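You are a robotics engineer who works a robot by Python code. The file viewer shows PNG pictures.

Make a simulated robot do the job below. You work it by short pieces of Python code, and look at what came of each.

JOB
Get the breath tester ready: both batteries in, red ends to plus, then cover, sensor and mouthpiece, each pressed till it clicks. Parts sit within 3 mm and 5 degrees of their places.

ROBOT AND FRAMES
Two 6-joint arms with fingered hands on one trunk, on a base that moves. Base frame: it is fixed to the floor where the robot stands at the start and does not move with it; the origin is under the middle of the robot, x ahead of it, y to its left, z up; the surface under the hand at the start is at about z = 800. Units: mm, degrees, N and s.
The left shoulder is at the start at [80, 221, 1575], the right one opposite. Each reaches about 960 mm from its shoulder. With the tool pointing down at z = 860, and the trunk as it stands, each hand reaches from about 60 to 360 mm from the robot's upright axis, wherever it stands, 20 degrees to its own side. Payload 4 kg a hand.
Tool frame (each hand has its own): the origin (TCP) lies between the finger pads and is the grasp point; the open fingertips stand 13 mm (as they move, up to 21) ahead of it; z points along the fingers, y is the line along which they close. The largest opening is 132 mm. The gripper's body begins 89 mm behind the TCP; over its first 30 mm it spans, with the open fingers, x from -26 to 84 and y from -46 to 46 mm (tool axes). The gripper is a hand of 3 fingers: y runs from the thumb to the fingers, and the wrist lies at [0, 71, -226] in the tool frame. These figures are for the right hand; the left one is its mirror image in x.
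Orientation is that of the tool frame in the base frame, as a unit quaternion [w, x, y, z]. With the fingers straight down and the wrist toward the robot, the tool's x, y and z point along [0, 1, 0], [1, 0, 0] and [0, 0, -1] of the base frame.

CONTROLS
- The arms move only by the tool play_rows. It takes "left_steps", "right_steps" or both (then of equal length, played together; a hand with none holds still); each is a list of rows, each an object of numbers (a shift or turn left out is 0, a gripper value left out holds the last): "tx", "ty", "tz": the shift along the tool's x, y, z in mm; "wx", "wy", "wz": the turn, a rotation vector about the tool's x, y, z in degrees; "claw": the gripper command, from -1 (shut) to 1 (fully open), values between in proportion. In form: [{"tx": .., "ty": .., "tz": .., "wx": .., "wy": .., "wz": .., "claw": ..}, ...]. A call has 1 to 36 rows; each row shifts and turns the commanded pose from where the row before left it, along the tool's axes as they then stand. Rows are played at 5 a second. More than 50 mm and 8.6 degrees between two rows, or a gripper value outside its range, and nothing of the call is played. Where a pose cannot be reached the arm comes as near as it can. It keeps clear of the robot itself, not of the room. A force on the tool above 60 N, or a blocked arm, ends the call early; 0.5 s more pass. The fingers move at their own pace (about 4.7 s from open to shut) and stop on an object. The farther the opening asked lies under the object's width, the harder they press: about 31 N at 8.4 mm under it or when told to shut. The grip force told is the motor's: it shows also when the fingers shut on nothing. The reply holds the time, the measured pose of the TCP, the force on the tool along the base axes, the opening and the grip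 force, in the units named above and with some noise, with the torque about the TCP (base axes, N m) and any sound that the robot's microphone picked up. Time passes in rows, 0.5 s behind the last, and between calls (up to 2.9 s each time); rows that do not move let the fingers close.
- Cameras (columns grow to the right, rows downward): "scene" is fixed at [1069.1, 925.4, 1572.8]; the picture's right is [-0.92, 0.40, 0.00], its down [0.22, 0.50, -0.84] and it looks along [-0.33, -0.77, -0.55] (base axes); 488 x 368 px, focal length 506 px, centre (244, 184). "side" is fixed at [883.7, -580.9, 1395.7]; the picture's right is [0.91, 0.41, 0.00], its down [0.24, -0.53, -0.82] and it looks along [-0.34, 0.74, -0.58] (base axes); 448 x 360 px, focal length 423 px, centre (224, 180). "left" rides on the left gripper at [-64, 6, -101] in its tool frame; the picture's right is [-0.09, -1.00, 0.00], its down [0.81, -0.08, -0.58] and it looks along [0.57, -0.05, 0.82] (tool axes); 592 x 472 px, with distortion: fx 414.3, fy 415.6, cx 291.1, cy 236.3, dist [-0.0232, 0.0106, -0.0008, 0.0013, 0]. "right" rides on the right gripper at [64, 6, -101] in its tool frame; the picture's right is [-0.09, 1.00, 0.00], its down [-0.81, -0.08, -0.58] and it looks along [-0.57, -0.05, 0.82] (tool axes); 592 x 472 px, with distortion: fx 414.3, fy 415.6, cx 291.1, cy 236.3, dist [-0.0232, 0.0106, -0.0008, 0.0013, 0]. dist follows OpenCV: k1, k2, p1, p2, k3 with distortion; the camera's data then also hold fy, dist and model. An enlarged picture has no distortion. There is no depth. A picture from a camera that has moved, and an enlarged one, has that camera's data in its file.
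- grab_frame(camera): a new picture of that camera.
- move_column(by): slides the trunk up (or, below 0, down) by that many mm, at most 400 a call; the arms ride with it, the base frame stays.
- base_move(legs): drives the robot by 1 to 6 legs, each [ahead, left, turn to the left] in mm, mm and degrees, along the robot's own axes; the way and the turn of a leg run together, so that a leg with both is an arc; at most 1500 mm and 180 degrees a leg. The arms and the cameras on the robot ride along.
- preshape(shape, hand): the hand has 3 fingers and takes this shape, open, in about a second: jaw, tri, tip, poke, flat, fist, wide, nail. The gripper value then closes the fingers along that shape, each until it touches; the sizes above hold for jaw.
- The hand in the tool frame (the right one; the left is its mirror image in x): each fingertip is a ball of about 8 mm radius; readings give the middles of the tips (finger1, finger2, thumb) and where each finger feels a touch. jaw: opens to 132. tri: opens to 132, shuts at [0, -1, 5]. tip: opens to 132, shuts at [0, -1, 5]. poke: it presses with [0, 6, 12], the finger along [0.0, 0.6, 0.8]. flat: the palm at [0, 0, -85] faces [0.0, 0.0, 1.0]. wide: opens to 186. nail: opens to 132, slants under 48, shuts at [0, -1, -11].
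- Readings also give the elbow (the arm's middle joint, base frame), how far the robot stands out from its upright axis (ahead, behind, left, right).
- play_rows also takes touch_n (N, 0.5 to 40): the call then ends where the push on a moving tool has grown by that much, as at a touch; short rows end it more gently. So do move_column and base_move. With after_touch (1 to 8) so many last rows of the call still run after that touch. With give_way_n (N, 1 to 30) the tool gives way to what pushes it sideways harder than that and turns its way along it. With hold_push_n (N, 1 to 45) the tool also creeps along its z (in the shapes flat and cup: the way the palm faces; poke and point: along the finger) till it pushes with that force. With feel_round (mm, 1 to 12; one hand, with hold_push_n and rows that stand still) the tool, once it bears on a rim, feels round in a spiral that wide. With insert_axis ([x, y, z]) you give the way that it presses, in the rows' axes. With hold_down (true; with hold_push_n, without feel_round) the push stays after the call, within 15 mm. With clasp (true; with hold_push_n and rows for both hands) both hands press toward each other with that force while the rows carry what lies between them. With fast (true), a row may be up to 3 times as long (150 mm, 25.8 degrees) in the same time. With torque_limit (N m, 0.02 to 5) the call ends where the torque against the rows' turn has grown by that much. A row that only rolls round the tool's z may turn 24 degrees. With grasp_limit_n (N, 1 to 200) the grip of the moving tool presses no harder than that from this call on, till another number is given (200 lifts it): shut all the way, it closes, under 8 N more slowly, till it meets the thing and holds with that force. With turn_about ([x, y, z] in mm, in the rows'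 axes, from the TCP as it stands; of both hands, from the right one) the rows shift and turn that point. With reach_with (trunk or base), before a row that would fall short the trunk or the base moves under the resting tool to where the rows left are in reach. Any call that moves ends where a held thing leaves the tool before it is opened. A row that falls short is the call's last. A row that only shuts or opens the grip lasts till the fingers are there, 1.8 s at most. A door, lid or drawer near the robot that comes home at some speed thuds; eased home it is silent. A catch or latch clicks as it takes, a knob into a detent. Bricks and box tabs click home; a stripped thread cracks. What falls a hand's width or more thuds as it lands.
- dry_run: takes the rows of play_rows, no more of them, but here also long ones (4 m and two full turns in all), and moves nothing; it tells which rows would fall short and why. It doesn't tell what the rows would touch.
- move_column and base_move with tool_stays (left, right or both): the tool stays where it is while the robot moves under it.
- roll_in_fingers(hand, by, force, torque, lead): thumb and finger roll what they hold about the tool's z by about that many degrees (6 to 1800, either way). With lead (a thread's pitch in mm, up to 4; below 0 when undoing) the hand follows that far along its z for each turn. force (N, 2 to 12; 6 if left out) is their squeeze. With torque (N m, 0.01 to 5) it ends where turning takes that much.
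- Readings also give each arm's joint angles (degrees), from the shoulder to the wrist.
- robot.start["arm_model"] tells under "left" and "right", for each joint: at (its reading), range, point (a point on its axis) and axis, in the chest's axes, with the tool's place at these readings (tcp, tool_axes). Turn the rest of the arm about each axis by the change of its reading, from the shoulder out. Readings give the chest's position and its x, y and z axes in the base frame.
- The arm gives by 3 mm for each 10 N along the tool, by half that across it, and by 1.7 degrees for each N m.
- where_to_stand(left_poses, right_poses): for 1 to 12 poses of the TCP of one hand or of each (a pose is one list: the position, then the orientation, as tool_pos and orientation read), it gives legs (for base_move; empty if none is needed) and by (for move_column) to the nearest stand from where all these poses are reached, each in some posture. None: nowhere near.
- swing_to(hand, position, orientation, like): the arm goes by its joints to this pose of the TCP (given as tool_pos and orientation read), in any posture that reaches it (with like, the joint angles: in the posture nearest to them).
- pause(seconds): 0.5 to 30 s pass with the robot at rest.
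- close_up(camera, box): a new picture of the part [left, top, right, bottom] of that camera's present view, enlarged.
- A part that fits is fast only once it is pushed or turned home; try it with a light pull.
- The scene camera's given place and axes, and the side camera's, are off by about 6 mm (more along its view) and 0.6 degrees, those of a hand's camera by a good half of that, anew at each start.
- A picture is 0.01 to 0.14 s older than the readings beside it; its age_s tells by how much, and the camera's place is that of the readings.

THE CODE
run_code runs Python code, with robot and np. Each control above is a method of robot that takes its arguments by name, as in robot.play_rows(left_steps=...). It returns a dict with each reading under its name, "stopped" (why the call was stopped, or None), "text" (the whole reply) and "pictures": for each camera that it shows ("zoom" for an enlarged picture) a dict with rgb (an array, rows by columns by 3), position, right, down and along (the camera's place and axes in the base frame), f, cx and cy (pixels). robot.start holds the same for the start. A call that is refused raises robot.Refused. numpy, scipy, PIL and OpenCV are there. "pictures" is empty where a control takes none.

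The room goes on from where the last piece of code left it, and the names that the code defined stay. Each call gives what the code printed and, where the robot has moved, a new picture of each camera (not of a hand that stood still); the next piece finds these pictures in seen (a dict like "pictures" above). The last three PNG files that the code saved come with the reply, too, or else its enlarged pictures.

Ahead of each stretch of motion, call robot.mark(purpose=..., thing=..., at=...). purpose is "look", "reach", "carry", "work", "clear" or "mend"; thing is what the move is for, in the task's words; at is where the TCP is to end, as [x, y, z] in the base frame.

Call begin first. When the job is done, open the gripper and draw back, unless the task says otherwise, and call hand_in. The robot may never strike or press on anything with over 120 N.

Request:
begin()

```text
The code runs in /workdir/runs/start0.
time: 0.0
left_tool_pos: [728.1, 220.4, 1044.7]
left_orientation: [0.175, 0.685, 0.685, 0.175]
left_wrist_force: [0.0, 0.3, -0.2]
left_torque: [0.02, 0.0, 0.01]
left_gripper_width: 131.9
left_grasp_force: 0.2
left_shape: jaw
left_fingertips: [[-11.4, 73.8, 5.1], [11.9, 74.5, 4.7], [0.1, -75.1, 4.3]]
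left_joint angles: [0.0, 36.6, 0.0, 56.8, 0.0, -104.6, 0.0]
left_elbow: [333.8, 219.5, 1295.1]
right_tool_pos: [657.4, -181.9, 1030.6]
right_orientation: [0.0, 0.706, 0.708, -0.001]
right_wrist_force: [-0.4, -0.2, 0.7]
right_torque: [0.05, 0.01, 0.01]
right_gripper_width: 131.8
right_grasp_force: 0.1
right_shape: jaw
right_fingertips: [[11.6, 75.2, 5.5], [-12.5, 73.4, 4.5], [0.8, -74.7, 4.2]]
right_joint angles: [-3.3, 52.9, 0.0, 23.2, 2.4, -115.9, 3.6]
right_elbow: [401.3, -201.7, 1380.1]
trunk travel left (down, up): [-827.0, 13.0]
robot x, y, heading: [-0.4, 1.4, -0.2]
stands out: [807.0, 290.0, 293.0, 296.0]
chest position: [6.1, 0.1, 1575.7]
chest axes: [[1.0, 0.0, -0.0039], [0.0, 1.0, -0.0001], [0.0039, 0.0001, 1.0]]
at 0 s; pictures: scene, right, left, side
```

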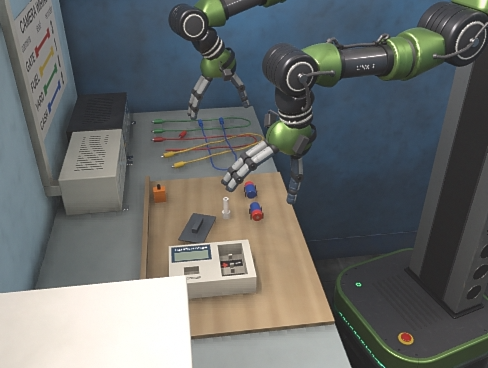

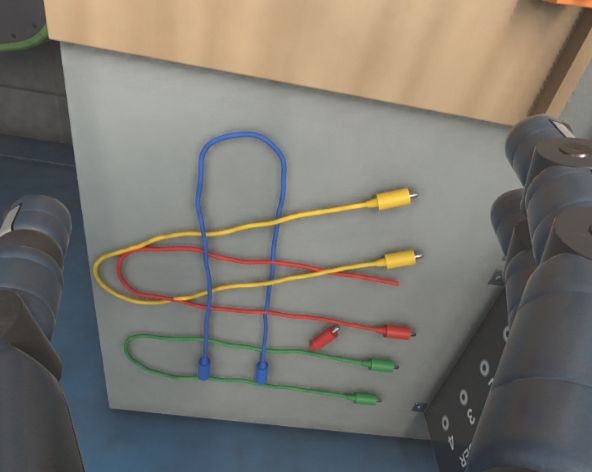

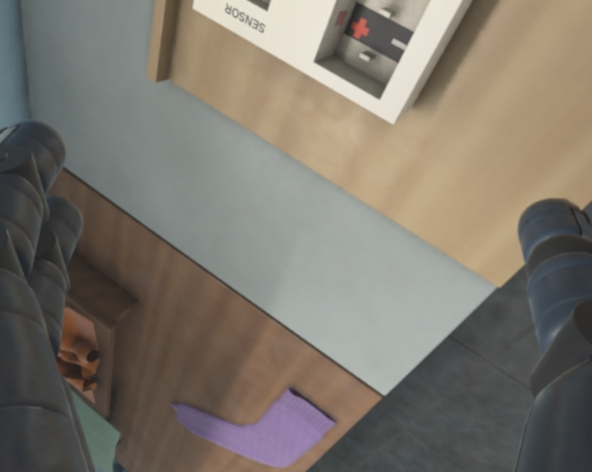

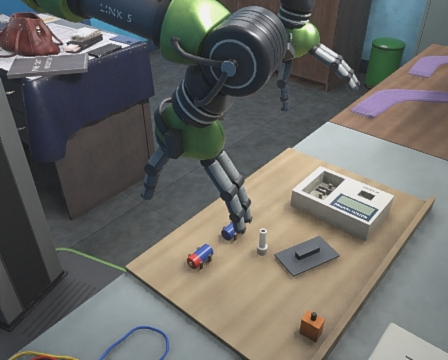

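```python
from PIL import Image
import json
print(robot.start.keys())
print(robot.start['arm_model'])
for k,p in robot.start['pictures'].items():
    print(k,{a:(b if a!='rgb' else b.shape) for a,b in p.items()})
Z={}
def zoom(cam,box,name):
    r=robot.close_up(camera=cam,box=box)
    p=r['pictures']['zoom']
    Z[name]=p
    Image.fromarray(p['rgb']).save(name+'.png')
    print(name,{a:(b if a!='rgb' else b.shape) for a,b in p.items()})
    return p
zoom('scene',[160,230,270,310],'sc_dev')
zoom('side',[285,160,400,245],'sd_dev')
zoom('scene',[140,170,280,250],'sc_parts')
```

```text
dict_keys(['stopped', 'text', 'time', 'left_tool_pos', 'left_orientation', 'left_wrist_force', 'left_torque', 'left_gripper_width', 'left_grasp_force', 'left_shape', 'left_fingertips', 'left_joint angles', 'left_elbow', 'right_tool_pos', 'right_orientation', 'right_wrist_force', 'right_torque', 'right_gripper_width', 'right_grasp_force', 'right_shape', 'right_fingertips', 'right_joint angles', 'right_elbow', 'trunk travel left (down, up)', 'robot x, y, heading', 'stands out', 'chest position', 'chest axes', 'pictures', 'arm_model'])
{'left': {'at': [0.0, 36.62, 0.0, 56.76, 0.0, -104.57, -0.01], 'range': [[-107.0, 107.0], [-66.0, 124.0], [0.0, 0.0], [2.0, 147.0], [-164.0, 164.0], [-115.0, 115.0], [-172.0, 172.0]], 'point': [[73.5, 220.7, 104.1], [73.9, 220.7, 0.5], [141.4, 220.7, -89.6], [329.1, 220.7, -276.9], [440.7, 220.7, -307.9], [672.8, 220.7, -293.3], [659.5, 220.7, -362.0]], 'axis': [[-0.0039, -0.0001, 1.0], [0.0, -1.0, -0.0001], [0.0, 0.0, 0.0], [0.0, -1.0, -0.0001], [-0.998, 0.0, -0.0628], [0.0, -1.0, -0.0002], [0.1904, -0.0002, 0.9817]], 'slides': [False, False, False, False, False, False, False], 'tcp': [720.5, 220.7, -524.9], 'tool_axes': [[0.0001, 1.0, 0.0002], [0.8744, -0.0002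, 0.4852], [0.4852, 0.0001, -0.8744]]}, 'right': {'at': [-3.34, 52.89, 0.0, 23.21, 2.38, -115.91, 3.61], 'range': [[-107.0, 107.0], [-66.0, 124.0], [0.0, 0.0], [2.0, 147.0], [-164.0, 164.0], [-115.0, 115.0], [-172.0, 172.0]], 'point': [[73.5, -221.0, 104.0], [73.9, -221.0, 0.4], [163.7, -215.8, -67.1], [396.1, -202.2, -194.3], [493.3, -196.5, -257.1], [718.8, -183.4, -312.1], [674.2, -183.4, -366.0]], 'axis': [[0.0039, 0.0001, -1.0], [0.0583, -0.9983, 0.0001], [0.0, 0.0, 0.0], [0.0583, -0.9983, 0.0001], [0.97, 0.0566, -0.2364], [0.0485, -0.998, -0.0402], [-0.6382, 0.0001, -0.7699]], 'slides': [False, False, False, False, False, False, False], 'tcp': [649.5, -183.3, -538.1], 'tool_axes': [[0.0, 1.0, 0.0001], [1.0, 0.0, 0.006], [0.006, 0.0001, -1.0]]}}
scene {'position': array([1069.1,  925.4, 1572.8]), 'right': array([-0.918 ,  0.3965,  0.    ]), 'down': array([ 0.2175,  0.5036, -0.8361]), 'along': array([-0.3316, -0.7676, -0.5486]), 'f': 505.5, 'cx': 244.0, 'cy': 184.0, 'age_s': 0.102, 'rgb': (368, 488, 3)}
right {'position': array([ 663.6, -118.4, 1133.1]), 'right': array([ 9.958e-01, -9.160e-02, -2.000e-04]), 'down': array([-0.0749, -0.8146,  0.5752]), 'along': array([-0.0528, -0.5728, -0.818 ]), 'f': 414.3, 'cx': 291.1, 'cy': 236.3, 'fy': 415.6, 'dist': array([-0.0232,  0.0106, -0.0008,  0.0013,  0.    ]), 'model': 'radial', 'age_s': 0.11, 'rgb': (472, 592, 3)}
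left {'position': array([ 686.5,  154.3, 1136.5]), 'right': array([-0.8739, -0.0933, -0.4771]), 'down': array([-0.3425,  0.8147,  0.4679]), 'along': array([ 0.345 ,  0.5724, -0.7439]), 'f': 414.3, 'cx': 291.1, 'cy': 236.3, 'fy': 415.6, 'dist': array([-0.0232,  0.0106, -0.0008,  0.0013,  0.    ]), 'model': 'radial', 'age_s': 0.124, 'rgb': (472, 592, 3)}
side {'position': array([ 883.7, -580.9, 1395.7]), 'right': array([0.9104, 0.4136, 0.    ]), 'down': array([ 0.2392, -0.5264, -0.8159]), 'along': array([-0.3375,  0.7428, -0.5782]), 'f': 422.9, 'cx': 224.0, 'cy': 180.0, 'age_s': 0.119, 'rgb': (360, 448, 3)}
sc_dev {'position': array([1069.1,  925.4, 1572.8]), 'right': array([-0.918 ,  0.3965,  0.    ]), 'down': array([ 0.2175,  0.5036, -0.8361]), 'along': array([-0.3316, -0.7676, -0.5486]), 'f': 2242.7, 'cx': 372.7, 'cy': -197.5, 'age_s': 0.102, 'rgb': (368, 488, 3)}
sd_dev {'position': array([ 883.7, -580.9, 1395.7]), 'right': array([0.9104, 0.4136, 0.    ]), 'down': array([ 0.2392, -0.5264, -0.8159]), 'along': array([-0.3375,  0.7428, -0.5782]), 'f': 1647.4, 'cx': -237.6, 'cy': 92.3, 'age_s': 0.119, 'rgb': (360, 448, 3)}
sc_parts {'position': array([1069.1,  925.4, 1572.8]), 'right': array([-0.918 ,  0.3965,  0.    ]), 'down': array([ 0.2175,  0.5036, -0.8361]), 'along': array([-0.3316, -0.7676, -0.5486]), 'f': 1762.2, 'cx': 362.5, 'cy': 93.4, 'age_s': 0.102, 'rgb': (368, 488, 3)}
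at 0 s; pictures: sc_dev.png, sd_dev.png, sc_parts.png
```

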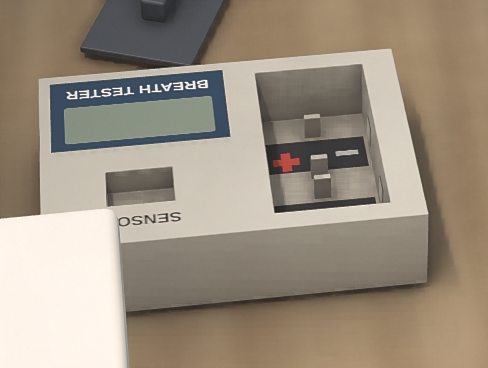

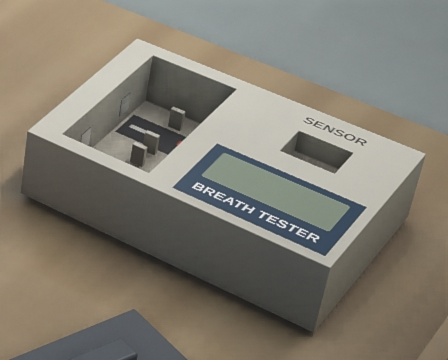

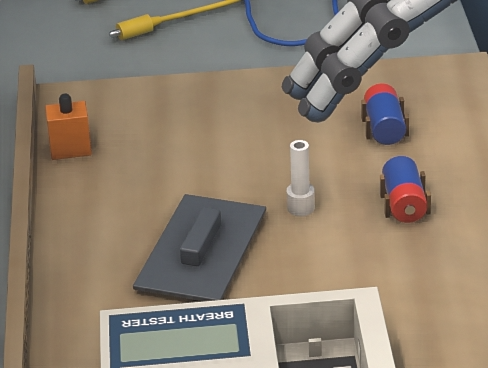

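```python
zoom('side',[175,210,280,290],'sd_bat')
zoom('side',[265,225,350,290],'sd_cov')
zoom('side',[280,295,345,350],'sd_sen')
```

```text
sd_bat {'position': array([ 883.7, -580.9, 1395.7]), 'right': array([0.9104, 0.4136, 0.    ]), 'down': array([ 0.2392, -0.5264, -0.8159]), 'along': array([-0.3375,  0.7428, -0.5782]), 'f': 1804.3, 'cx': 209.1, 'cy': -118.7, 'age_s': 0.119, 'rgb': (360, 448, 3)}
sd_cov {'position': array([ 883.7, -580.9, 1395.7]), 'right': array([0.9104, 0.4136, 0.    ]), 'down': array([ 0.2392, -0.5264, -0.8159]), 'along': array([-0.3375,  0.7428, -0.5782]), 'f': 2228.9, 'cx': -216.1, 'cy': -228.5, 'age_s': 0.119, 'rgb': (360, 448, 3)}
sd_sen {'position': array([ 883.7, -580.9, 1395.7]), 'right': array([0.9104, 0.4136, 0.    ]), 'down': array([ 0.2392, -0.5264, -0.8159]), 'along': array([-0.3375,  0.7428, -0.5782]), 'f': 2768.0, 'cx': -355.3, 'cy': -752.7, 'age_s': 0.119, 'rgb': (360, 448, 3)}
at 0 s; pictures: sd_bat.png, sd_cov.png, sd_sen.png
```

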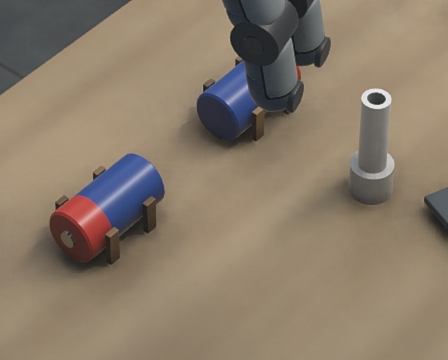

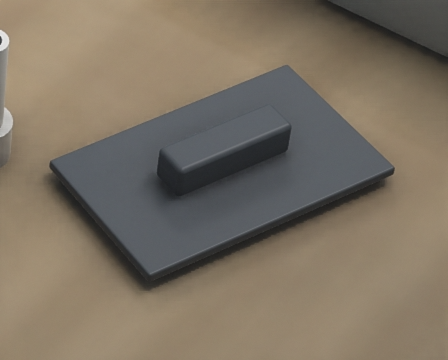

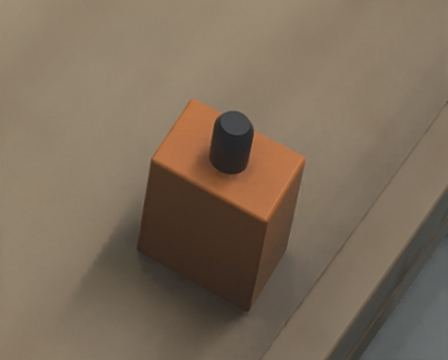

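```python
zoom('scene',[205,235,265,280],'sc_bay')
zoom('side',[295,162,355,210],'sd_bay')
zoom('left',[290,0,470,135],'l_bay')
```

```text
sc_bay {'position': array([1069.1,  925.4, 1572.8]), 'right': array([-0.918 ,  0.3965,  0.    ]), 'down': array([ 0.2175,  0.5036, -0.8361]), 'along': array([-0.3316, -0.7676, -0.5486]), 'f': 4111.7, 'cx': 317.2, 'cy': -413.8, 'age_s': 0.102, 'rgb': (368, 488, 3)}
sd_bay {'position': array([ 883.7, -580.9, 1395.7]), 'right': array([0.9104, 0.4136, 0.    ]), 'down': array([ 0.2392, -0.5264, -0.8159]), 'along': array([-0.3375,  0.7428, -0.5782]), 'f': 3157.6, 'cx': -530.1, 'cy': 135.2, 'age_s': 0.119, 'rgb': (360, 448, 3)}
l_bay {'position': array([ 686.5,  154.3, 1136.5]), 'right': array([-0.8739, -0.0933, -0.4771]), 'down': array([-0.3425,  0.8147,  0.4679]), 'along': array([ 0.345 ,  0.5724, -0.7439]), 'f': 1353.6, 'cx': 4.0, 'cy': 790.5, 'age_s': 0.124, 'rgb': (476, 592, 3)}
at 0 s; pictures: sc_bay.png, sd_bay.png, l_bay.png
```

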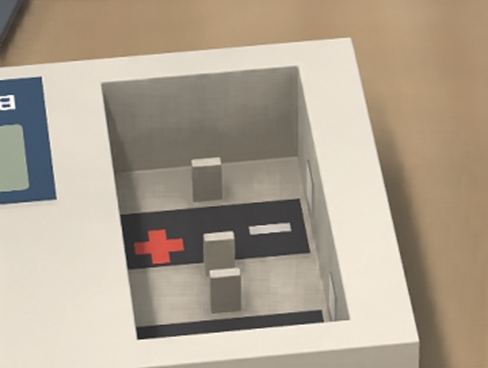

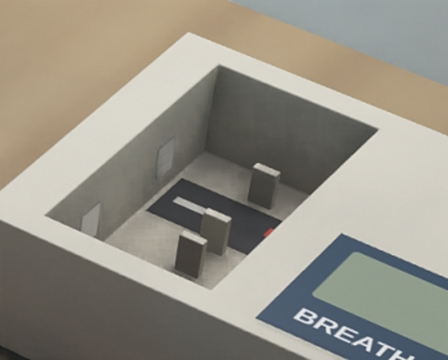

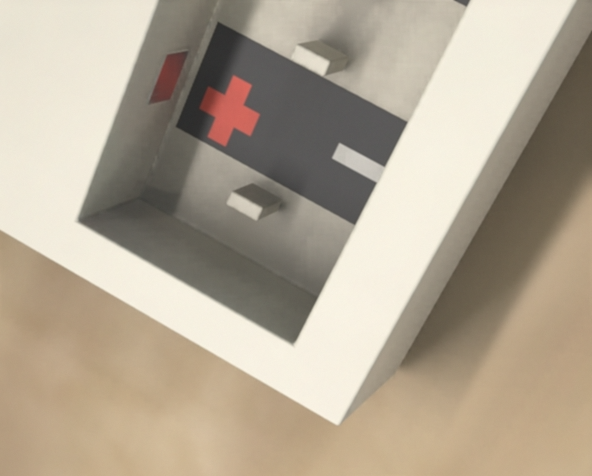

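```python
zoom('scene',[212,175,277,225],'sc_bat')
zoom('scene',[170,205,226,247],'sc_cov')
zoom('scene',[135,172,185,210],'sc_sen')
```

```text
sc_bat {'position': array([1069.1,  925.4, 1572.8]), 'right': array([-0.918 ,  0.3965,  0.    ]), 'down': array([ 0.2175,  0.5036, -0.8361]), 'along': array([-0.3316, -0.7676, -0.5486]), 'f': 3720.7, 'cx': 240.3, 'cy': 66.2, 'age_s': 0.102, 'rgb': (368, 488, 3)}
sc_cov {'position': array([1069.1,  925.4, 1572.8]), 'right': array([-0.918 ,  0.3965,  0.    ]), 'down': array([ 0.2175,  0.5036, -0.8361]), 'along': array([-0.3316, -0.7676, -0.5486]), 'f': 4405.4, 'cx': 644.9, 'cy': -182.0, 'age_s': 0.102, 'rgb': (368, 488, 3)}
sc_sen {'position': array([1069.1,  925.4, 1572.8]), 'right': array([-0.918 ,  0.3965,  0.    ]), 'down': array([ 0.2175,  0.5036, -0.8361]), 'along': array([-0.3316, -0.7676, -0.5486]), 'f': 4895.7, 'cx': 1057.5, 'cy': 116.2, 'age_s': 0.102, 'rgb': (368, 488, 3)}
at 0 s; pictures: sc_bat.png, sc_cov.png, sc_sen.png
```

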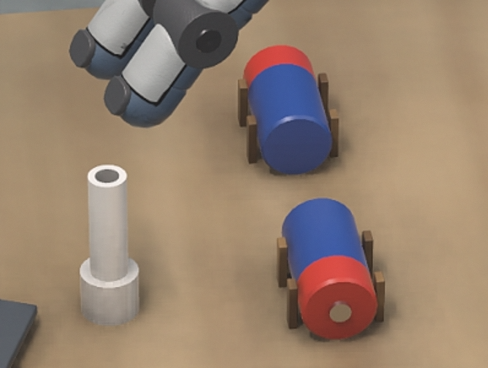

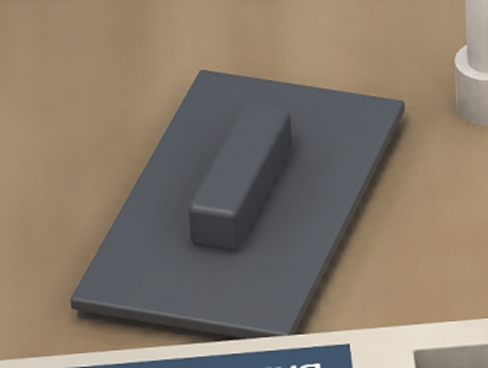

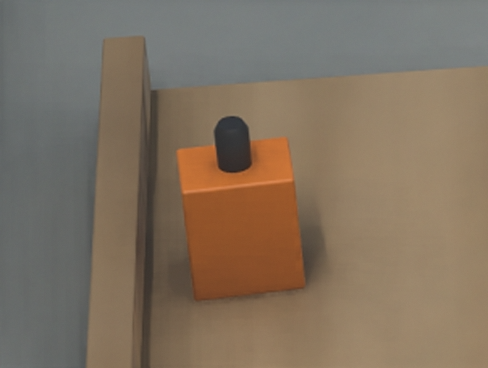

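```python
import cv2
np.set_printoptions(precision=2,suppress=True,linewidth=160)
def ray(p,uv):
    u,v=uv
    fy=p.get('fy',p['f'])
    if 'dist' in p and p['dist'] is not None:
        K=np.array([[p['f'],0,p['cx']],[0,fy,p['cy']],[0,0,1]])
        x,y=cv2.undistortPoints(np.array([[[u,v]]],float),K,np.array(p['dist']))[0,0]
    else:
        x,y=(u-p['cx'])/p['f'],(v-p['cy'])/fy
    d=np.array(p['along'])+x*np.array(p['right'])+y*np.array(p['down'])
    return np.array(p['position'],float),d/np.linalg.norm(d)
def tri(*obs):
    A=np.zeros((3,3));b=np.zeros(3);rs=[]
    for p,uv in obs:
        if isinstance(p,str):p=Z[p]
        o,d=ray(p,uv);M=np.eye(3)-np.outer(d,d);A+=M;b+=M@o;rs.append((o,M))
    X=np.linalg.solve(A,b)
    return X,[round(float(np.linalg.norm(M@(X-o))),1) for o,M in rs]
def onz(p,uv,z):
    if isinstance(p,str):p=Z[p]
    o,d=ray(p,uv);return o+d*(z-o[2])/d[2]
def proj(p,X):
    if isinstance(p,str):p=Z[p]
    X=np.atleast_2d(X)-np.array(p['position'])
    c=np.stack([X@p['right'],X@p['down'],X@p['along']],1)
    fy=p.get('fy',p['f'])
    K=np.array([[p['f'],0,p['cx']],[0,fy,p['cy']],[0,0,1]])
    d=np.array(p['dist']) if p.get('dist') is not None else np.zeros(5)
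    return cv2.projectPoints(c,np.zeros(3),np.zeros(3),K,d)[0][:,0]
OBS={
'dev+x-y':[('sc_dev',(39,78)),('sd_dev',(330,267))],
'dev-x-y':[('sc_dev',(391,49)),('sd_dev',(28,132))],
'dev-x+y':[('sc_dev',(428,213)),('sd_dev',(139,39)),('l_bay',(339,425))],
'bay+x-y':[('sc_bay',(102,83)),('sd_bay',(211,290))],
'bay-x-y':[('sc_bay',(297,66)),('sd_bay',(46,215))],
'bay-x+y':[('sc_bay',(349,320)),('sd_bay',(219,65)),('l_bay',(295,345))],
'bay+x+y':[('sc_bay',(137,339)),('sd_bay',(378,129)),('l_bay',(77,221))],
'pk+x-y':[('sc_dev',(106,172)),('sd_dev',(337,173))],
'pk-x-y':[('sc_dev',(173,167)),('sd_dev',(280,149))],
'pk-x+y':[('sc_dev',(175,201)),('sd_dev',(299,130))],
'pk+x+y':[('sc_dev',(107,207)),('sd_dev',(354,153))],
'cov1':[('sc_cov',(201,70)),('sd_cov',(151,277))],
'cov2':[('sc_cov',(404,101)),('sd_cov',(50,163))],
'cov4':[('sc_cov',(71,299)),('sd_cov',(395,169))],
'mp_top':[('sc_bat',(107,176)),('sd_bat',(376,98))],
'sen_top':[('sc_sen',(231,124)),('sd_sen',(233,122))],
'sen+x-y':[('sc_sen',(177,150)),('sd_sen',(267,221))],
'sen-x-y':[('sc_sen',(288,138)),('sd_sen',(152,160))],
'sen-x+y':[('sc_sen',(294,180)),('sd_sen',(192,98))],
'sen+x+y':[('sc_sen',(182,192)),('sd_sen',(305,158))],
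}
P0={}
for k,o in OBS.items():
    X,e=tri(*o);P0[k]=X;print(k,X,e)
    if len(o)>2: print('    2cam',*tri(*o[:2]))
```

```text
dev+x-y [884.89  88.04 859.64] [0.1, 0.1]
dev-x-y [717.61 134.83 858.64] [0.1, 0.1]
dev-x+y [749.5  247.88 859.25] [0.5, 1.5, 1.4]
    2cam [750.08 249.11 859.82] [0.4, 0.4]
bay+x-y [786.37 125.94 858.93] [0.0, 0.0]
bay-x-y [735.69 140.3  859.12] [0.2, 0.2]
bay-x+y [761.98 234.33 858.9 ] [0.6, 1.1, 1.2]
    2cam [762.36 235.58 859.33] [0.1, 0.1]
bay+x+y [813.14 219.86 859.41] [0.9, 1.0, 1.2]
    2cam [813.15 221.19 859.58] [0.3, 0.3]
pk+x-y [875.96 165.55 860.08] [0.6, 0.6]
pk-x-y [845.59 174.38 859.88] [0.1, 0.1]
pk-x+y [852.04 196.1  859.79] [0.2, 0.2]
pk+x+y [882.03 187.49 859.7 ] [0.1, 0.1]
cov1 [782.87 -58.52 819.21] [0.1, 0.1]
cov2 [734.45 -21.75 819.13] [0.0, 0.0]
cov4 [847.61  25.89 819.67] [0.1, 0.1]
mp_top [708.52 -19.51 866.66] [0.5, 0.5]
sen_top [ 840.23 -155.29  860.01] [0.4, 0.4]
sen+x-y [ 852.96 -168.34  847.03] [0.1, 0.1]
sen-x-y [ 824.16 -162.83  846.6 ] [0.1, 0.1]
sen-x+y [ 828.21 -142.16  846.94] [0.1, 0.1]
sen+x+y [ 856.92 -148.    847.21] [0.2, 0.2]
at 0 s; pictures: none, as the robot has not moved
```

```python
OBS2={
'clip2':[('sc_bay',(219,236)),('sd_bay',(192,239))],
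'clip3':[('sc_bay',(225,273)),('sd_bay',(216,216)),('l_bay',(311,61))],
'clip4':[('sd_bay',(265,171)),('l_bay',(245,206))],
'lab2 -x-y':[('sc_bay',(322,310)),('sd_bay',(147,210))],
'minus2 +x end':[('sd_bay',(205,214)),('l_bay',(336,152))],
'batA_nub':[('sc_bat',(340,312))],
'devbot-x-y':[('sd_dev',(21,194))],
'h1':[('sc_cov',(190,208)),('sd_cov',(293,122))],
'h2':[('sc_cov',(237,212)),('sd_cov',(272,104))],
'h3':[('sc_cov',(290,110)),('sd_cov',(158,150))],
'h4':[('sc_cov',(246,103)),('sd_cov',(180,171))],
}
for k,o in OBS2.items():
    if len(o)<2: continue
    X,e=tri(*o);P0[k]=X;print(k,X,e)
    if len(o)>2: print('    2cam',*tri(*o[:2]))
print('clip1',onz('sc_bay',(206,162),P0['clip2'][2]))
def vert(p,uv,xy):
    if isinstance(p,str):p=Z[p]
    o,d=ray(p,uv);t=((np.array(xy[:2])-o[:2])@d[:2])/(d[:2]@d[:2]);return o+t*d
print('board',vert('sd_dev',(21,194),P0['dev-x-y']),vert('sd_dev',(315,332),P0['dev+x-y']),vert('sc_dev',(427,282),P0['dev-x+y']))
print('board sen',vert('sc_sen',(196,300),P0['sen+x+y']),vert('sc_sen',(305,288),P0['sen-x+y']),vert('sd_sen',(249,311),P0['sen+x-y']),vert('sd_sen',(137,249),P0['sen-x-y']))
print('bay floor',vert('sd_bay',(206,150),P0['bay-x+y']),vert('sc_bay',(298,157),P0['bay-x-y']))
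print('pocket floor',vert('sc_dev',(173,189),P0['pk-x-y']))
zoom('side',[182,240,220,277],'sd_batB')
zoom('scene',[175,258,210,284],'sc_pk')
zoom('side',[352,182,384,208],'sd_pk')
```

```text
clip2 [772.15 173.54 839.04] [0.2, 0.2]
clip3 [775.87 185.83 839.01] [1.0, 1.1, 1.3]
    2cam [775.99 187.3  839.15] [0.3, 0.3]
clip4 [783.66 212.99 840.88] [0.4, 0.4]
lab2 -x-y [753.68 198.35 827.2 ] [0.0, 0.0]
minus2 +x end [770.07 201.49 828.51] [0.4, 0.4]
h1 [810.78  18.88 834.02] [0.2, 0.2]
h2 [800.65  25.42 833.77] [0.8, 0.8]
h3 [770.82 -13.32 832.8 ] [0.3, 0.3]
h4 [781.02 -20.61 833.32] [0.4, 0.4]
clip1 [764.53 145.22 839.04]
board [717.67 134.84 815.36] [885.93  88.04 816.54] [749.03 248.1  815.27]
board sen [ 856.79 -147.98  812.17] [ 828.34 -142.19  811.89] [ 853.08 -168.33  812.48] [ 824.24 -162.82  812.22]
bay floor [762.73 234.44 828.57] [735.65 140.32 826.86]
pocket floor [846.31 174.16 846.14]
sd_batB {'position': array([ 883.7, -580.9, 1395.7]), 'right': array([0.91, 0.41, 0.  ]), 'down': array([ 0.24, -0.53, -0.82]), 'along': array([-0.34,  0.74, -0.58]), 'f': 4114.6, 'cx': 447.8, 'cy': -583.8, 'age_s': 0.119, 'rgb': (360, 448, 3)}
sc_pk {'position': array([1069.1,  925.4, 1572.8]), 'right': array([-0.92,  0.4 ,  0.  ]), 'down': array([ 0.22,  0.5 , -0.84]), 'along': array([-0.33, -0.77, -0.55]), 'f': 7048.6, 'cx': 962.1, 'cy': -1029.0, 'age_s': 0.102, 'rgb': (368, 488, 3)}
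sd_pk {'position': array([ 883.7, -580.9, 1395.7]), 'right': array([0.91, 0.41, 0.  ]), 'down': array([ 0.24, -0.53, -0.82]), 'along': array([-0.34,  0.74, -0.58]), 'f': 5855.4, 'cx': -1769.8, 'cy': -27.7, 'age_s': 0.119, 'rgb': (360, 448, 3)}
at 0 s; pictures: sd_batB.png, sc_pk.png, sd_pk.png
```

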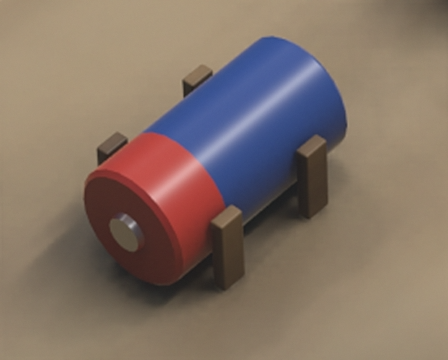

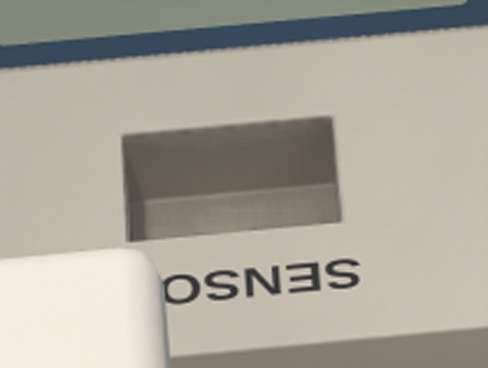

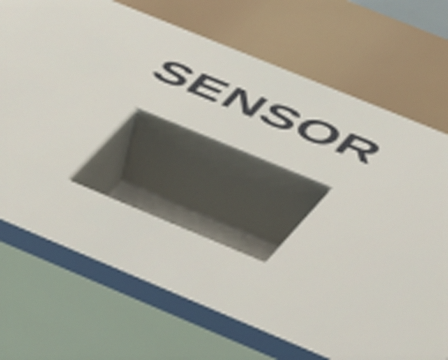

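```python
OBS3={
'B-xr':[('sd_batB',(112,142)),('sc_bat',(322,77))],
'B-xb':[('sd_batB',(198,74)),('sc_bat',(334,114))],
'B+xr':[('sd_batB',(228,214)),('sc_bat',(241,81))],
'B+xb':[('sd_batB',(312,143)),('sc_bat',(251,119))],
'A+xb':[('sd_bat',(259,111)),('sc_bat',(281,241))],
'A-xb':[('sd_bat',(208,82)),('sc_bat',(367,234))],
'pk+x-y':[('sc_pk',(121,134)),('sd_pk',(266,262))],
'pk-x-y':[('sc_pk',(333,116)),('sd_pk',(70,180))],
'pk-x+y':[('sc_pk',(342,222)),('sd_pk',(138,108))],
'pk+x+y':[('sc_pk',(127,242)),('sd_pk',(332,187))],
}
for k,o in OBS3.items():
    X,e=tri(*o);P0[k]=X;print(k,X,e)
zp=np.mean([P0[k][2] for k in ['B-xr','B-xb','B+xr','B+xb','A+xb','A-xb']])
for k,uv in {'A+xb':(281,241),'A-xb':(367,234),'A+xr':(292,281),'A-xr':(379,275)}.items():
    print(k,onz('sc_bat',uv,zp))
print('post foot',vert('sd_batB',(223,291),P0['B+xr']+[1.5,-3,0]))
print('nubB',onz('sd_batB',(124,234),825),'nubA',onz('sc_bat',(340,312),825),'blue end B',onz('sc_bat',(296,145),825),'blue end A',onz('sd_bat',(218,115),825))
print('pocket floor',vert('sd_pk',(124,177),P0['pk-x+y']),vert('sc_pk',(336,182),P0['pk-x-y']))
print(robot.start['text'])
```

```text
B-xr [594.31 -97.55 828.9 ] [0.6, 0.6]
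B-xb [600.45 -74.14 828.66] [0.4, 0.4]
B+xr [ 623.04 -105.58  829.67] [0.4, 0.4]
B+xb [629.17 -82.25 829.25] [0.5, 0.5]
A+xb [649.73 -10.18 829.2 ] [0.1, 0.1]
A-xb [620.75  -2.24 829.44] [0.6, 0.6]
pk+x-y [875.73 165.08 859.5 ] [0.0, 0.0]
pk-x-y [845.71 173.62 859.34] [0.0, 0.0]
pk-x+y [851.98 195.85 859.73] [0.0, 0.0]
pk+x+y [881.95 187.52 859.8 ] [0.0, 0.0]
A+xb [649.88 -10.13 829.19]
A-xb [621.32  -2.22 829.19]
A+xr [655.72  12.16 829.19]
A-xr [627.55  20.66 829.19]
post foot [ 622.98 -109.44  813.11]
nubB [ 604.96 -114.06  825.  ] nubA [645.77  29.15 825.  ] blue end B [619.16 -66.28 825.  ] blue end A [631.66 -16.22 825.  ]
pocket floor [852.3  195.87 846.53] [845.86 173.58 846.22]
time: 0.0
left_tool_pos: [728.1, 220.4, 1044.7]
left_orientation: [0.175, 0.685, 0.685, 0.175]
left_wrist_force: [0.0, 0.3, -0.2]
left_torque: [0.02, 0.0, 0.01]
left_gripper_width: 131.9
left_grasp_force: 0.2
left_shape: jaw
left_fingertips: [[-11.4, 73.8, 5.1], [11.9, 74.5, 4.7], [0.1, -75.1, 4.3]]
left_joint angles: [0.0, 36.6, 0.0, 56.8, 0.0, -104.6, 0.0]
left_elbow: [333.8, 219.5, 1295.1]
right_tool_pos: [657.4, -181.9, 1030.6]
right_orientation: [0.0, 0.706, 0.708, -0.001]
right_wrist_force: [-0.4, -0.2, 0.7]
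right_torque: [0.05, 0.01, 0.01]
right_gripper_width: 131.8
right_grasp_force: 0.1
right_shape: jaw
right_fingertips: [[11.6, 75.2, 5.5], [-12.5, 73.4, 4.5], [0.8, -74.7, 4.2]]
right_joint angles: [-3.3, 52.9, 0.0, 23.2, 2.4, -115.9, 3.6]
right_elbow: [401.3, -201.7, 1380.1]
trunk travel left (down, up): [-827.0, 13.0]
robot x, y, heading: [-0.4, 1.4, -0.2]
stands out: [807.0, 290.0, 293.0, 296.0]
chest position: [6.1, 0.1, 1575.7]
chest axes: [[1.0, 0.0, -0.0039], [0.0, 1.0, -0.0001], [0.0039, 0.0001, 1.0]]
at 0 s; pictures: none, as the robot has not moved
```

```python
zoom('side',[130,110,280,240],'sd_hand')
zoom('scene',[210,115,330,210],'sc_lhand')
zoom('scene',[175,50,265,122],'sc_rhand')
```

```text
sd_hand {'position': array([ 883.7, -580.9, 1395.7]), 'right': array([0.91, 0.41, 0.  ]), 'down': array([ 0.24, -0.53, -0.82]), 'along': array([-0.34,  0.74, -0.58]), 'f': 1171.1, 'cx': 276.6, 'cy': 193.8, 'age_s': 0.119, 'rgb': (360, 448, 3)}
sc_lhand {'position': array([1069.1,  925.4, 1572.8]), 'right': array([-0.92,  0.4 ,  0.  ]), 'down': array([ 0.22,  0.5 , -0.84]), 'along': array([-0.33, -0.77, -0.55]), 'f': 1958.3, 'cx': 143.3, 'cy': 267.3, 'age_s': 0.102, 'rgb': (368, 488, 3)}
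sc_rhand {'position': array([1069.1,  925.4, 1572.8]), 'right': array([-0.92,  0.4 ,  0.  ]), 'down': array([ 0.22,  0.5 , -0.84]), 'along': array([-0.33, -0.77, -0.55]), 'f': 2583.8, 'cx': 366.7, 'cy': 684.9, 'age_s': 0.102, 'rgb': (368, 488, 3)}
at 0 s; pictures: sd_hand.png, sc_lhand.png, sc_rhand.png
```

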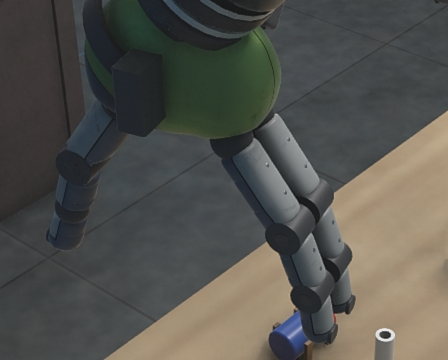

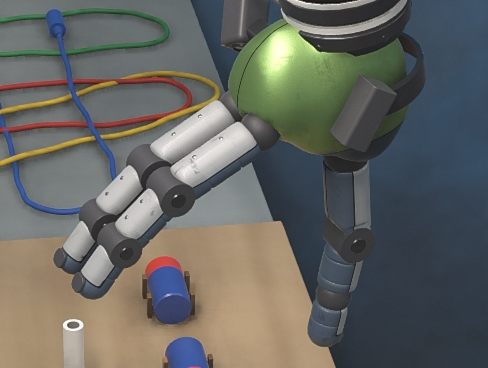

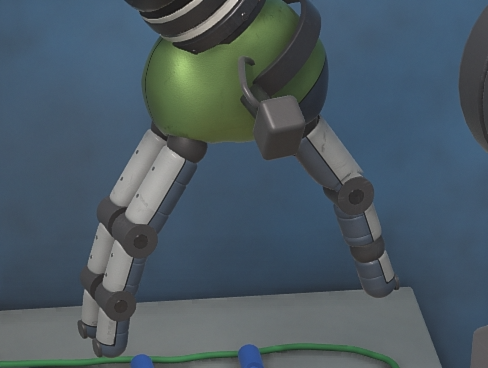

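```python
from scipy.spatial.transform import Rotation as Rot, Slerp
from scipy.optimize import least_squares
def Rdown(psi,tx=0,ty=0):
    a=np.radians(psi);y=np.array([np.cos(a),np.sin(a),0]);z=np.array([0,0,-1.]);x=np.cross(y,z)
    return np.stack([x,y,z],1)@Rot.from_rotvec([tx,ty,0],degrees=True).as_matrix()
def q_of(R):
    q=Rot.from_matrix(R).as_quat();return [float(q[3]),float(q[0]),float(q[1]),float(q[2])]
def R_of(q): return Rot.from_quat([q[1],q[2],q[3],q[0]]).as_matrix()
AM=robot.start['arm_model']
def fk(hand,q,full=False):
    m=AM[hand];R=np.eye(3);t=np.zeros(3);pts=[]
    for i in range(7):
        ax=np.array(m['axis'][i]);p=np.array(m['point'][i]);pts.append(R@p+t)
        if np.linalg.norm(ax)<.5: continue
        Ri=Rot.from_rotvec(ax/np.linalg.norm(ax)*(q[i]-m['at'][i]),degrees=True).as_matrix()
        t=t+R@(p-Ri@p);R=R@Ri
    out=(R@np.array(m['tcp'])+t,R@np.array(m['tool_axes']).T)
    return out+(pts,) if full else out
IDX=[0,1,3,4,5,6]
def ik(hand,p,R,chest,q0,lim=True):
    rg=np.array(AM[hand]['range'])[IDX]
    def f(x):
        q=np.zeros(7);q[IDX]=x;a,B=fk(hand,q)
        return np.r_[a+chest-p,3*Rot.from_matrix(B@R.T).as_rotvec(degrees=True)]
    x0=np.clip(np.array(q0)[IDX],rg[:,0]+.01,rg[:,1]-.01)
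    s=least_squares(f,x0,bounds=(rg[:,0],rg[:,1])) if lim else least_squares(f,x0)
    q=np.zeros(7);q[IDX]=s.x;return q,np.linalg.norm(s.fun)
poses={'A':([638.6,5.5,829],-15),'Aput':([779.8,201.3,850],-105.6),'Aput1':([768.3,159.4,850],-105.6),'B':([612,-90,829],-15),'Bput':([768.3,159.4,850],74.4),'Bput2':([779.8,201.3,850],74.4),
'cov':([791,2,832],-37.5),'covput':([774,180,876],-15.6),'sen':([840.5,-155.3,842],-11),'senput':([864,180.5,876],-15.6),'mp':([708.5,-19.5,855],-15),'mpput':([864,180.5,945],-15)}
r=robot.where_to_stand(right_poses=[p+q_of(Rdown(a)) for p,a in poses.values()]);print(r['text'])
r=robot.where_to_stand(left_poses=[p+q_of(Rdown(a)) for p,a in poses.values()]);print(r['text'])
for hand in ['right','left']:
  for ch in ([6,0,1300],[6,0,1200],[106,0,1300]):
    print(hand,ch)
    for k,(p,a) in poses.items():
        q,e=ik(hand,np.array(p),Rdown(a),np.array(ch),AM[hand]['at']);print('  ',k,q.round(0),round(e,1))
```

```text
legs: None
by: None
legs: None
by: None
right [6, 0, 1300]
   A [ -18.   60.    0.   19.   23. -115.   37.] 8.8
   Aput [-28.  66.   0.  12.  39. -42. 112.] 52.4
   Aput1 [-25.  66.   0.  12.  39. -48. 112.] 33.4
   B [ -11.   67.    0.    2.   17. -115.   27.] 35.2
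   Bput [-32.  67.   0.  12. -26. -87. -39.] 88.2
   Bput2 [-34.  68.   0.  12. -25. -84. -36.] 108.0
   cov [-14.  66.   0.  12.  30. -88.  47.] 62.3
   covput [-27.  69.   0.  12.  26. -88.  39.] 92.8
   sen [ -4.  67.   0.  12.  10. -96.  14.] 85.2
   senput [-25.  69.   0.  12.  25. -77.  35.] 143.8
   mp [ -15.   67.    0.   12.   20. -109.   31.] 19.0
   mpput [-25.  74.   0.  12.  25. -84.  36.] 134.3
right [6, 0, 1200]
   A [ -19.   76.    0.    2.   23. -115.   39.] 28.8
   Aput [-28.  74.   0.  12.  34. -52. 120.] 35.6
   Aput1 [-25.  74.   0.  12.  34. -58. 119.] 17.4
   B [ -12.   74.    0.    2.   19. -115.   36.] 77.9
   Bput [-32.  75.   0.  12. -26. -97. -43.] 74.5
   Bput2 [-34.  75.   0.  12. -25. -93. -40.] 94.1
   cov [-13.  73.   0.  12.  31. -98.  51.] 47.1
   covput [-27.  77.   0.  12.  27. -97.  43.] 81.2
   sen [  -4.   75.    0.   12.   10. -107.   16.] 71.5
   senput [-24.  76.   0.  12.  25. -86.  38.] 131.1
   mp [ -15.   79.    0.    4.   21. -115.   33.] 6.8
   mpput [-24.  81.   0.  12.  26. -91.  39.] 127.4
right [106, 0, 1300]
   A [ -22.   65.    0.    2.   24. -115.   39.] 59.6
   Aput [-31.  60.   0.  25.  31. -57. 126.] 0.0
   Aput1 [-29.  48.   0.  47.  30. -68. 130.] 0.0
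   B [ -14.   62.    0.    2.   20. -115.   35.] 98.9
   Bput [ -36.   67.    0.   12.  -24. -101.  -38.] 39.6
   Bput2 [-38.  67.   0.  12. -23. -97. -35.] 59.6
   cov [ -15.   65.    0.   12.   31. -100.   52.] 6.7
   covput [-30.  69.   0.  12.  28. -99.  45.] 40.8
   sen [  -4.   66.    0.   12.   10. -110.   16.] 27.7
   senput [-27.  69.   0.  12.  26. -89.  40.] 87.5
   mp [ -17.   69.    0.    2.   22. -115.   34.] 33.1
   mpput [-27.  75.   0.  12.  27. -96.  42.] 79.0
left [6, 0, 1300]
   A [ -20.   69.    0.    2.    4. -112.    6.] 3.2
   Aput [ -7.  66.   0.  12. -41. -75. -89.] 0.8
   Aput1 [-11.  61.   0.  23. -40. -82. -89.] 0.0
   B [ -29.   64.    0.   12.   10. -114.   15.] 3.7
   Bput [  0.  66.   0.  12.  38. -88.  69.] 12.7
   Bput2 [  4.  66.   0.  12.  37. -88.  66.] 20.2
   cov [-19.  66.   0.  12. -12. -97. -18.] 74.7
   covput [  -4.   69.    0.   12.   -8. -110.  -12.] 40.6
   sen [-25.  67.   0.  12.  10. -84.  13.] 137.1
   senput [ -4.  70.   0.  12.  -8. -97. -11.] 92.9
   mp [ -20.   67.    0.   12.    4. -111.    6.] 31.8
   mpput [  -4.   75.    0.   12.   -8. -104.  -12.] 84.6
left [6, 0, 1200]
   A [ -21.   75.    0.    2.    4. -115.    7.] 46.3
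   Aput [  -7.   60.    0.   41.  -40.  -93. -104.] 0.0
   Aput1 [ -11.   58.    0.   44.  -40.  -97. -102.] 0.0
   B [ -29.   76.    0.    2.   10. -115.   17.] 29.0
   Bput [   1.   69.    0.   22.   39. -101.   78.] 0.0
   Bput2 [  4.  74.   0.  12.  38. -98.  72.] 6.0
   cov [ -19.   74.    0.   12.  -13. -108.  -20.] 60.2
   covput [  -4.   81.    0.    3.   -8. -115.  -13.] 30.8
   sen [-25.  75.   0.  12.  10. -94.  14.] 122.6
   senput [  -4.   77.    0.   12.   -8. -107.  -13.] 82.0
   mp [ -20.   80.    0.    2.    4. -115.    6.] 21.4
   mpput [  -4.   83.    0.   12.   -8. -113.  -13.] 79.2
left [106, 0, 1300]
   A [ -24.   14.    0.   93.    9. -115.   16.] 106.7
   Aput [  -9.   35.    0.   71.  -40.  -98. -106.] 0.0
   Aput1 [ -13.   35.    0.   72.  -41. -101. -103.] 0.0
   B [ -34.   23.    0.   81.   18. -115.   32.] 94.1
   Bput [   1.   39.    0.   64.   41. -111.   86.] 0.0
   Bput2 [   5.   42.    0.   60.   40. -112.   82.] 0.0
   cov [ -21.   65.    0.   12.  -11. -110.  -17.] 21.0
   covput [  -5.   72.    0.    2.   -7. -115.  -12.] 18.7
   sen [-28.  67.   0.  12.  11. -96.  16.] 82.7
   senput [  -4.   69.    0.   12.   -8. -111.  -12.] 34.9
   mp [ -24.   70.    0.    2.    6. -115.    9.] 20.8
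   mpput [  -4.   77.    0.    6.   -8. -115.  -12.] 27.0
at 0 s; pictures: scene, side
```

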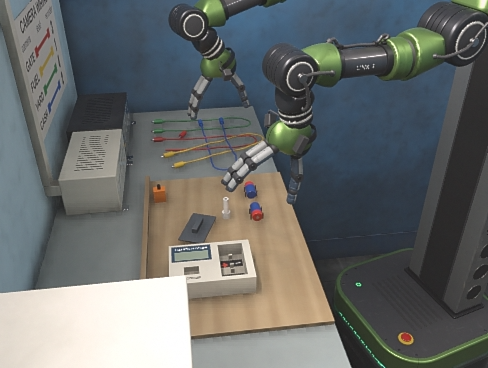

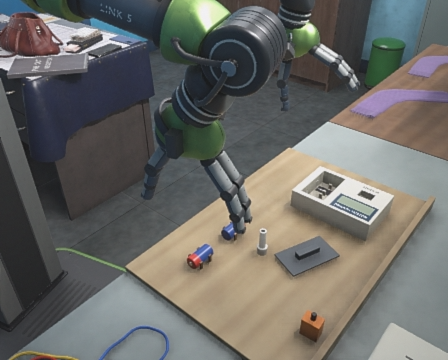

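```python
S=robot.start['pictures']
print('table edge',onz(S['right'],(62,42),800),onz(S['right'],(110,408),800),onz(S['left'],(495,290),800),onz(S['left'],(385,395),800),onz(S['scene'],(350,366),800))
print('board',onz(S['scene'],(335,321),812),onz(S['side'],(126,268),812),onz(S['side'],(290,148),812),onz(S['side'],(432,200),812),onz(S['scene'],(148,177),812))
print('box',onz(S['scene'],(124,209),800),vert(S['scene'],(124,176),onz(S['scene'],(124,209),800)))
for z in (150,200,250,300): print('base',z,onz(S['scene'],(337,283),z),onz(S['scene'],(375,350),z),onz(S['right'],(48,32),z))
zoom('scene',[288,190,488,368],'sc_base')
zoom('side',[0,150,200,360],'sd_base')
zoom('side',[280,0,448,160],'sd_far')
```

```text
table edge [ 487.94 -160.36  800.  ] [ 361.75 -621.06  800.  ] [638.46 385.85 800.  ] [693.96 586.25 800.  ] [663.62 467.76 800.  ]
board [639.32 376.06 812.  ] [ 494.53 -161.51  812.  ] [642.38 376.57 812.  ] [998.76 291.01 812.  ] [ 842.04 -278.62  812.  ]
box [ 934.28 -170.78  800.  ] [ 921.71 -169.09  899.05]
base 150 [ 154.53 -265.07  150.  ] [208.2   62.09 150.  ] [ 122.71 -219.92  150.  ]
base 200 [ 186.67 -223.23  200.  ] [238.46  92.43 200.  ] [ 150.22 -214.76  200.  ]
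base 250 [ 218.81 -181.4   250.  ] [268.71 122.77 250.  ] [ 177.73 -209.6   250.  ]
base 300 [ 250.95 -139.56  300.  ] [298.96 153.1  300.  ] [ 205.24 -204.43  300.  ]
sc_base {'position': array([1069.1,  925.4, 1572.8]), 'right': array([-0.92,  0.4 ,  0.  ]), 'down': array([ 0.22,  0.5 , -0.84]), 'along': array([-0.33, -0.77, -0.55]), 'f': 1045.2, 'cx': -16.4, 'cy': -12.4, 'age_s': 0.102, 'rgb': (368, 488, 3)}
sd_base {'position': array([ 883.7, -580.9, 1395.7]), 'right': array([0.91, 0.41, 0.  ]), 'down': array([ 0.24, -0.53, -0.82]), 'along': array([-0.34,  0.74, -0.58]), 'f': 725.0, 'cx': 384.0, 'cy': 51.4, 'age_s': 0.119, 'rgb': (360, 448, 3)}
sd_far {'position': array([ 883.7, -580.9, 1395.7]), 'right': array([0.91, 0.41, 0.  ]), 'down': array([ 0.24, -0.53, -0.82]), 'along': array([-0.34,  0.74, -0.58]), 'f': 951.5, 'cx': -56.0, 'cy': 405.0, 'age_s': 0.119, 'rgb': (360, 448, 3)}
at 0 s; pictures: sc_base.png, sd_base.png, sd_far.png
```

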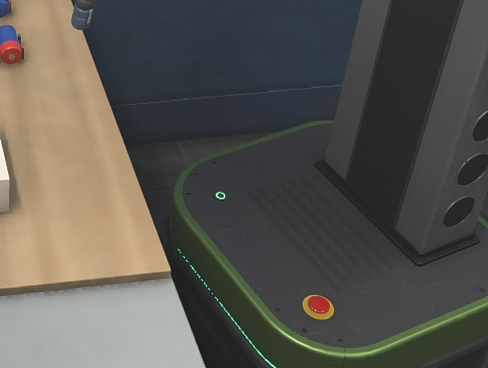

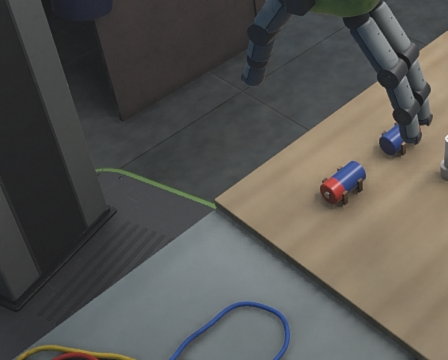

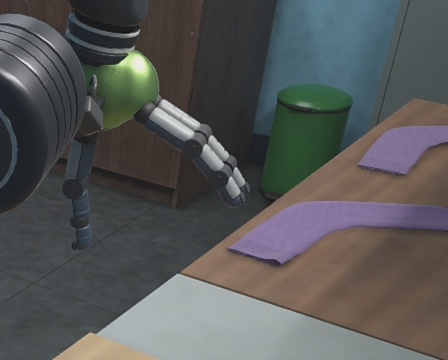

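```python
robot.mark(purpose="reach",thing="first battery",at=[612,-90,832])
r=robot.preshape(shape='tip',hand='right');print(r['text'])
last=r
zoom('side',[130,110,280,240],'sd_hand2')
```

```text
time: 0.9
left_tool_pos: [728.2, 220.0, 1044.6]
left_orientation: [0.174, 0.685, 0.685, 0.174]
left_wrist_force: [0.0, 0.2, 0.3]
left_torque: [0.01, 0.01, -0.03]
left_gripper_width: 131.9
left_grasp_force: 0.1
left_shape: jaw
left_fingertips: [[-11.4, 73.8, 5.1], [11.9, 74.5, 4.7], [0.1, -75.1, 4.3]]
left_joint angles: [0.0, 36.7, 0.0, 56.6, 0.0, -104.6, 0.0]
left_elbow: [333.7, 224.5, 1297.6]
right_tool_pos: [657.7, -182.3, 1030.6]
right_orientation: [0.0, 0.706, 0.708, -0.001]
right_wrist_force: [-0.2, -0.2, -0.3]
right_torque: [0.01, -0.01, 0.03]
right_gripper_width: 131.8
right_grasp_force: 0.1
right_shape: tip
right_fingertips: [[11.6, 75.2, 5.5], [-12.5, 73.4, 4.5], [0.8, -74.7, 4.2]]
right_joint angles: [-3.3, 53.5, 0.0, 22.0, 2.3, -115.4, 3.5]
right_elbow: [404.7, -201.4, 1383.6]
trunk travel left (down, up): [-827.0, 13.0]
robot x, y, heading: [-0.4, 1.4, -0.2]
stands out: [808.0, 290.0, 293.0, 296.0]
chest position: [6.1, 0.1, 1575.7]
chest axes: [[1.0, 0.0, -0.0038], [0.0, 1.0, -0.0001], [0.0038, 0.0001, 1.0]]
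sd_hand2 {'position': array([ 883.7, -580.9, 1395.7]), 'right': array([0.91, 0.41, 0.  ]), 'down': array([ 0.24, -0.53, -0.82]), 'along': array([-0.34,  0.74, -0.58]), 'f': 1171.1, 'cx': 276.6, 'cy': 193.8, 'age_s': 0.123, 'rgb': (360, 448, 3)}
at 1 s; pictures: scene, side, sd_hand2.png
```

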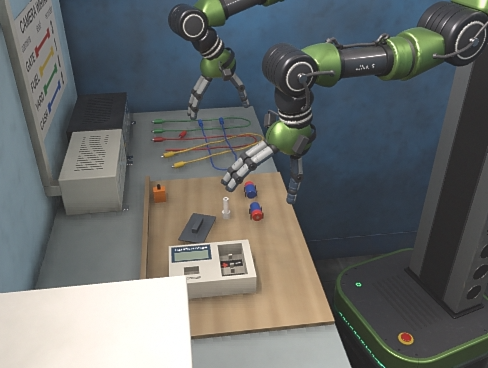

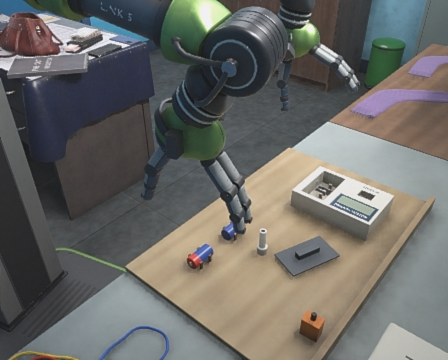

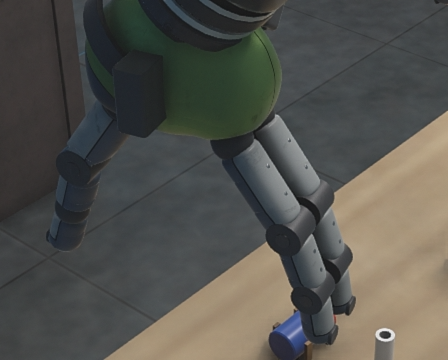

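```python
def pose(hand='right',r=None):
    r=r or last
    return np.array(r[hand+'_tool_pos'],float),R_of(r[hand+'_orientation'])
def claw(w): return float(np.clip(2*w/132-1,-1,1))
def rows_from(ps,Rs,cl=None):
    out=[]
    for i in range(1,len(ps)):
        t=Rs[i-1].T@(ps[i]-ps[i-1]);w=Rot.from_matrix(Rs[i-1].T@Rs[i]).as_rotvec(degrees=True)
        d=dict(tx=float(t[0]),ty=float(t[1]),tz=float(t[2]),wx=float(w[0]),wy=float(w[1]),wz=float(w[2]))
        if cl is not None:
            c=cl[i-1] if hasattr(cl,'__len__') else cl
            if c is not None: d['claw']=float(c)
        out.append(d)
    return out
def ease(n,k=2):
    v=np.array([min(1,(i+1)/(k+1),(n-i)/(k+1)) for i in range(n)],float);return np.clip(np.r_[0,np.cumsum(v)/v.sum()],0,1)
def line(p0,R0,p1,R1,n,k=2):
    s=ease(n,k);rv=Rot.from_matrix(R0.T@R1).as_rotvec()
    return [p0+(np.array(p1)-p0)*a for a in s],[R0@Rot.from_rotvec(rv*a).as_matrix() for a in s]
def brief(r,hand='right'):
    p,R=pose(hand,r)
    print('t',r['time'],'stop',r['stopped'],'| p',p,'psi %.1f'%(np.degrees(np.arctan2(R[1,0],R[0,0]))-90),'z',R[:,2].round(3),'F',r[hand+'_wrist_force'],'T',r[hand+'_torque'],'w',r[hand+'_gripper_width'],'g',r[hand+'_grasp_force'])
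    print('   tips',r[hand+'_fingertips'],'q',r[hand+'_joint angles'],'chest',r['chest position'],'base',r['robot x, y, heading'])
    known=set(robot.start.keys())
    for k in r:
        if k not in known: print('   ',k,':',r[k])
    for l in r['text'].splitlines():
        if l.split(':')[0] not in r: print('   >',l)
LOG=[]
def play(**kw):
    global last
    r=robot.play_rows(**kw);last=r;LOG.append(r);brief(r);return r
def tips(r=None,hand='right'):
    r=r or last;p,R=pose(hand,r);return p+np.array(r[hand+'_fingertips'])@R.T
def grab(cam,name):
    r=robot.grab_frame(camera=cam);p=r['pictures'][cam];Z[name]=p;Image.fromarray(p['rgb']).save(name+'.png');return p
Bc=np.array([611.9,-90,825.]);Ac=np.array([638.6,5.5,825.])
for cz in (1380,1400,1420,1440):
  for tl in (0,-12,-23):
    print(cz,tl,[ (ik('right',Bc+[0,0,dz],Rdown(-14.7,tl),np.array([6,0,cz]),[10,45,0,45,0,-100,20],lim=False)[0][[3,5]].round(0)) for dz in (4,50)])
pR,RR=pose('right');pL,RL=pose('left')
n=14
rr=rows_from(*line(pR,RR,Bc+[-8,2,60+165],Rdown(-14.7,-14),n),cl=claw(44))
rl=rows_from(*line(pL,RL,[440,340,1150],Rdown(18,-50),n))
print(robot.dry_run(left_steps=rl,right_steps=rr)['text'])
print(ik('left',np.array([440,340,1150]),Rdown(18,-50),np.array([6,0,1575.7]),AM['left']['at']))
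```

```text
1380 0 [array([  45., -121.]), array([  55., -129.])]
1380 -12 [array([  64., -119.]), array([  71., -126.])]
1380 -23 [array([  75., -113.]), array([  82., -120.])]
1400 0 [array([  39., -117.]), array([  51., -126.])]
1400 -12 [array([  60., -115.]), array([  68., -123.])]
1400 -23 [array([  72., -110.]), array([  79., -117.])]
1420 0 [array([  30., -111.]), array([  46., -122.])]
1420 -12 [array([  56., -112.]), array([  65., -120.])]
1420 -23 [array([  68., -106.]), array([  76., -114.])]
1440 0 [array([  12., -101.]), array([  41., -118.])]
1440 -12 [array([  51., -108.]), array([  61., -116.])]
1440 -23 [array([  64., -103.]), array([  73., -111.])]
right hand would fall short: row 2, 3, 4, 5, 6, 7, 8, 9, 10, 11, 12, 13 (row 2: joint 5 at its end (1 is at the shoulder); short by 7.0 mm and 1.0 degrees; no clear posture reaches the last pose from here; it does with the base 450.0 mm ahead and 0.0 to the left; it does with the tool turned by [7.0, -13.0, 3.0] degrees about the base axes; with reach_with the robot looks for a place from which the rows are in reach)
left fingertips at the last pose, as now bent (base frame): [[491.0, 345.0, 1204.0], [484.0, 368.0, 1204.0], [396.0, 327.0, 1090.0]]
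right fingertips at the last pose, as now bent (base frame): [[674.0, -96.0, 1066.0], [668.0, -119.0, 1066.0], [531.0, -71.0, 1031.0]]
(array([  18.57,  -15.16,    0.  ,  136.22,    0.04, -111.27,   -0.56]), np.float64(2.382553768914098e-13))
at 1 s; pictures: scene, side
```

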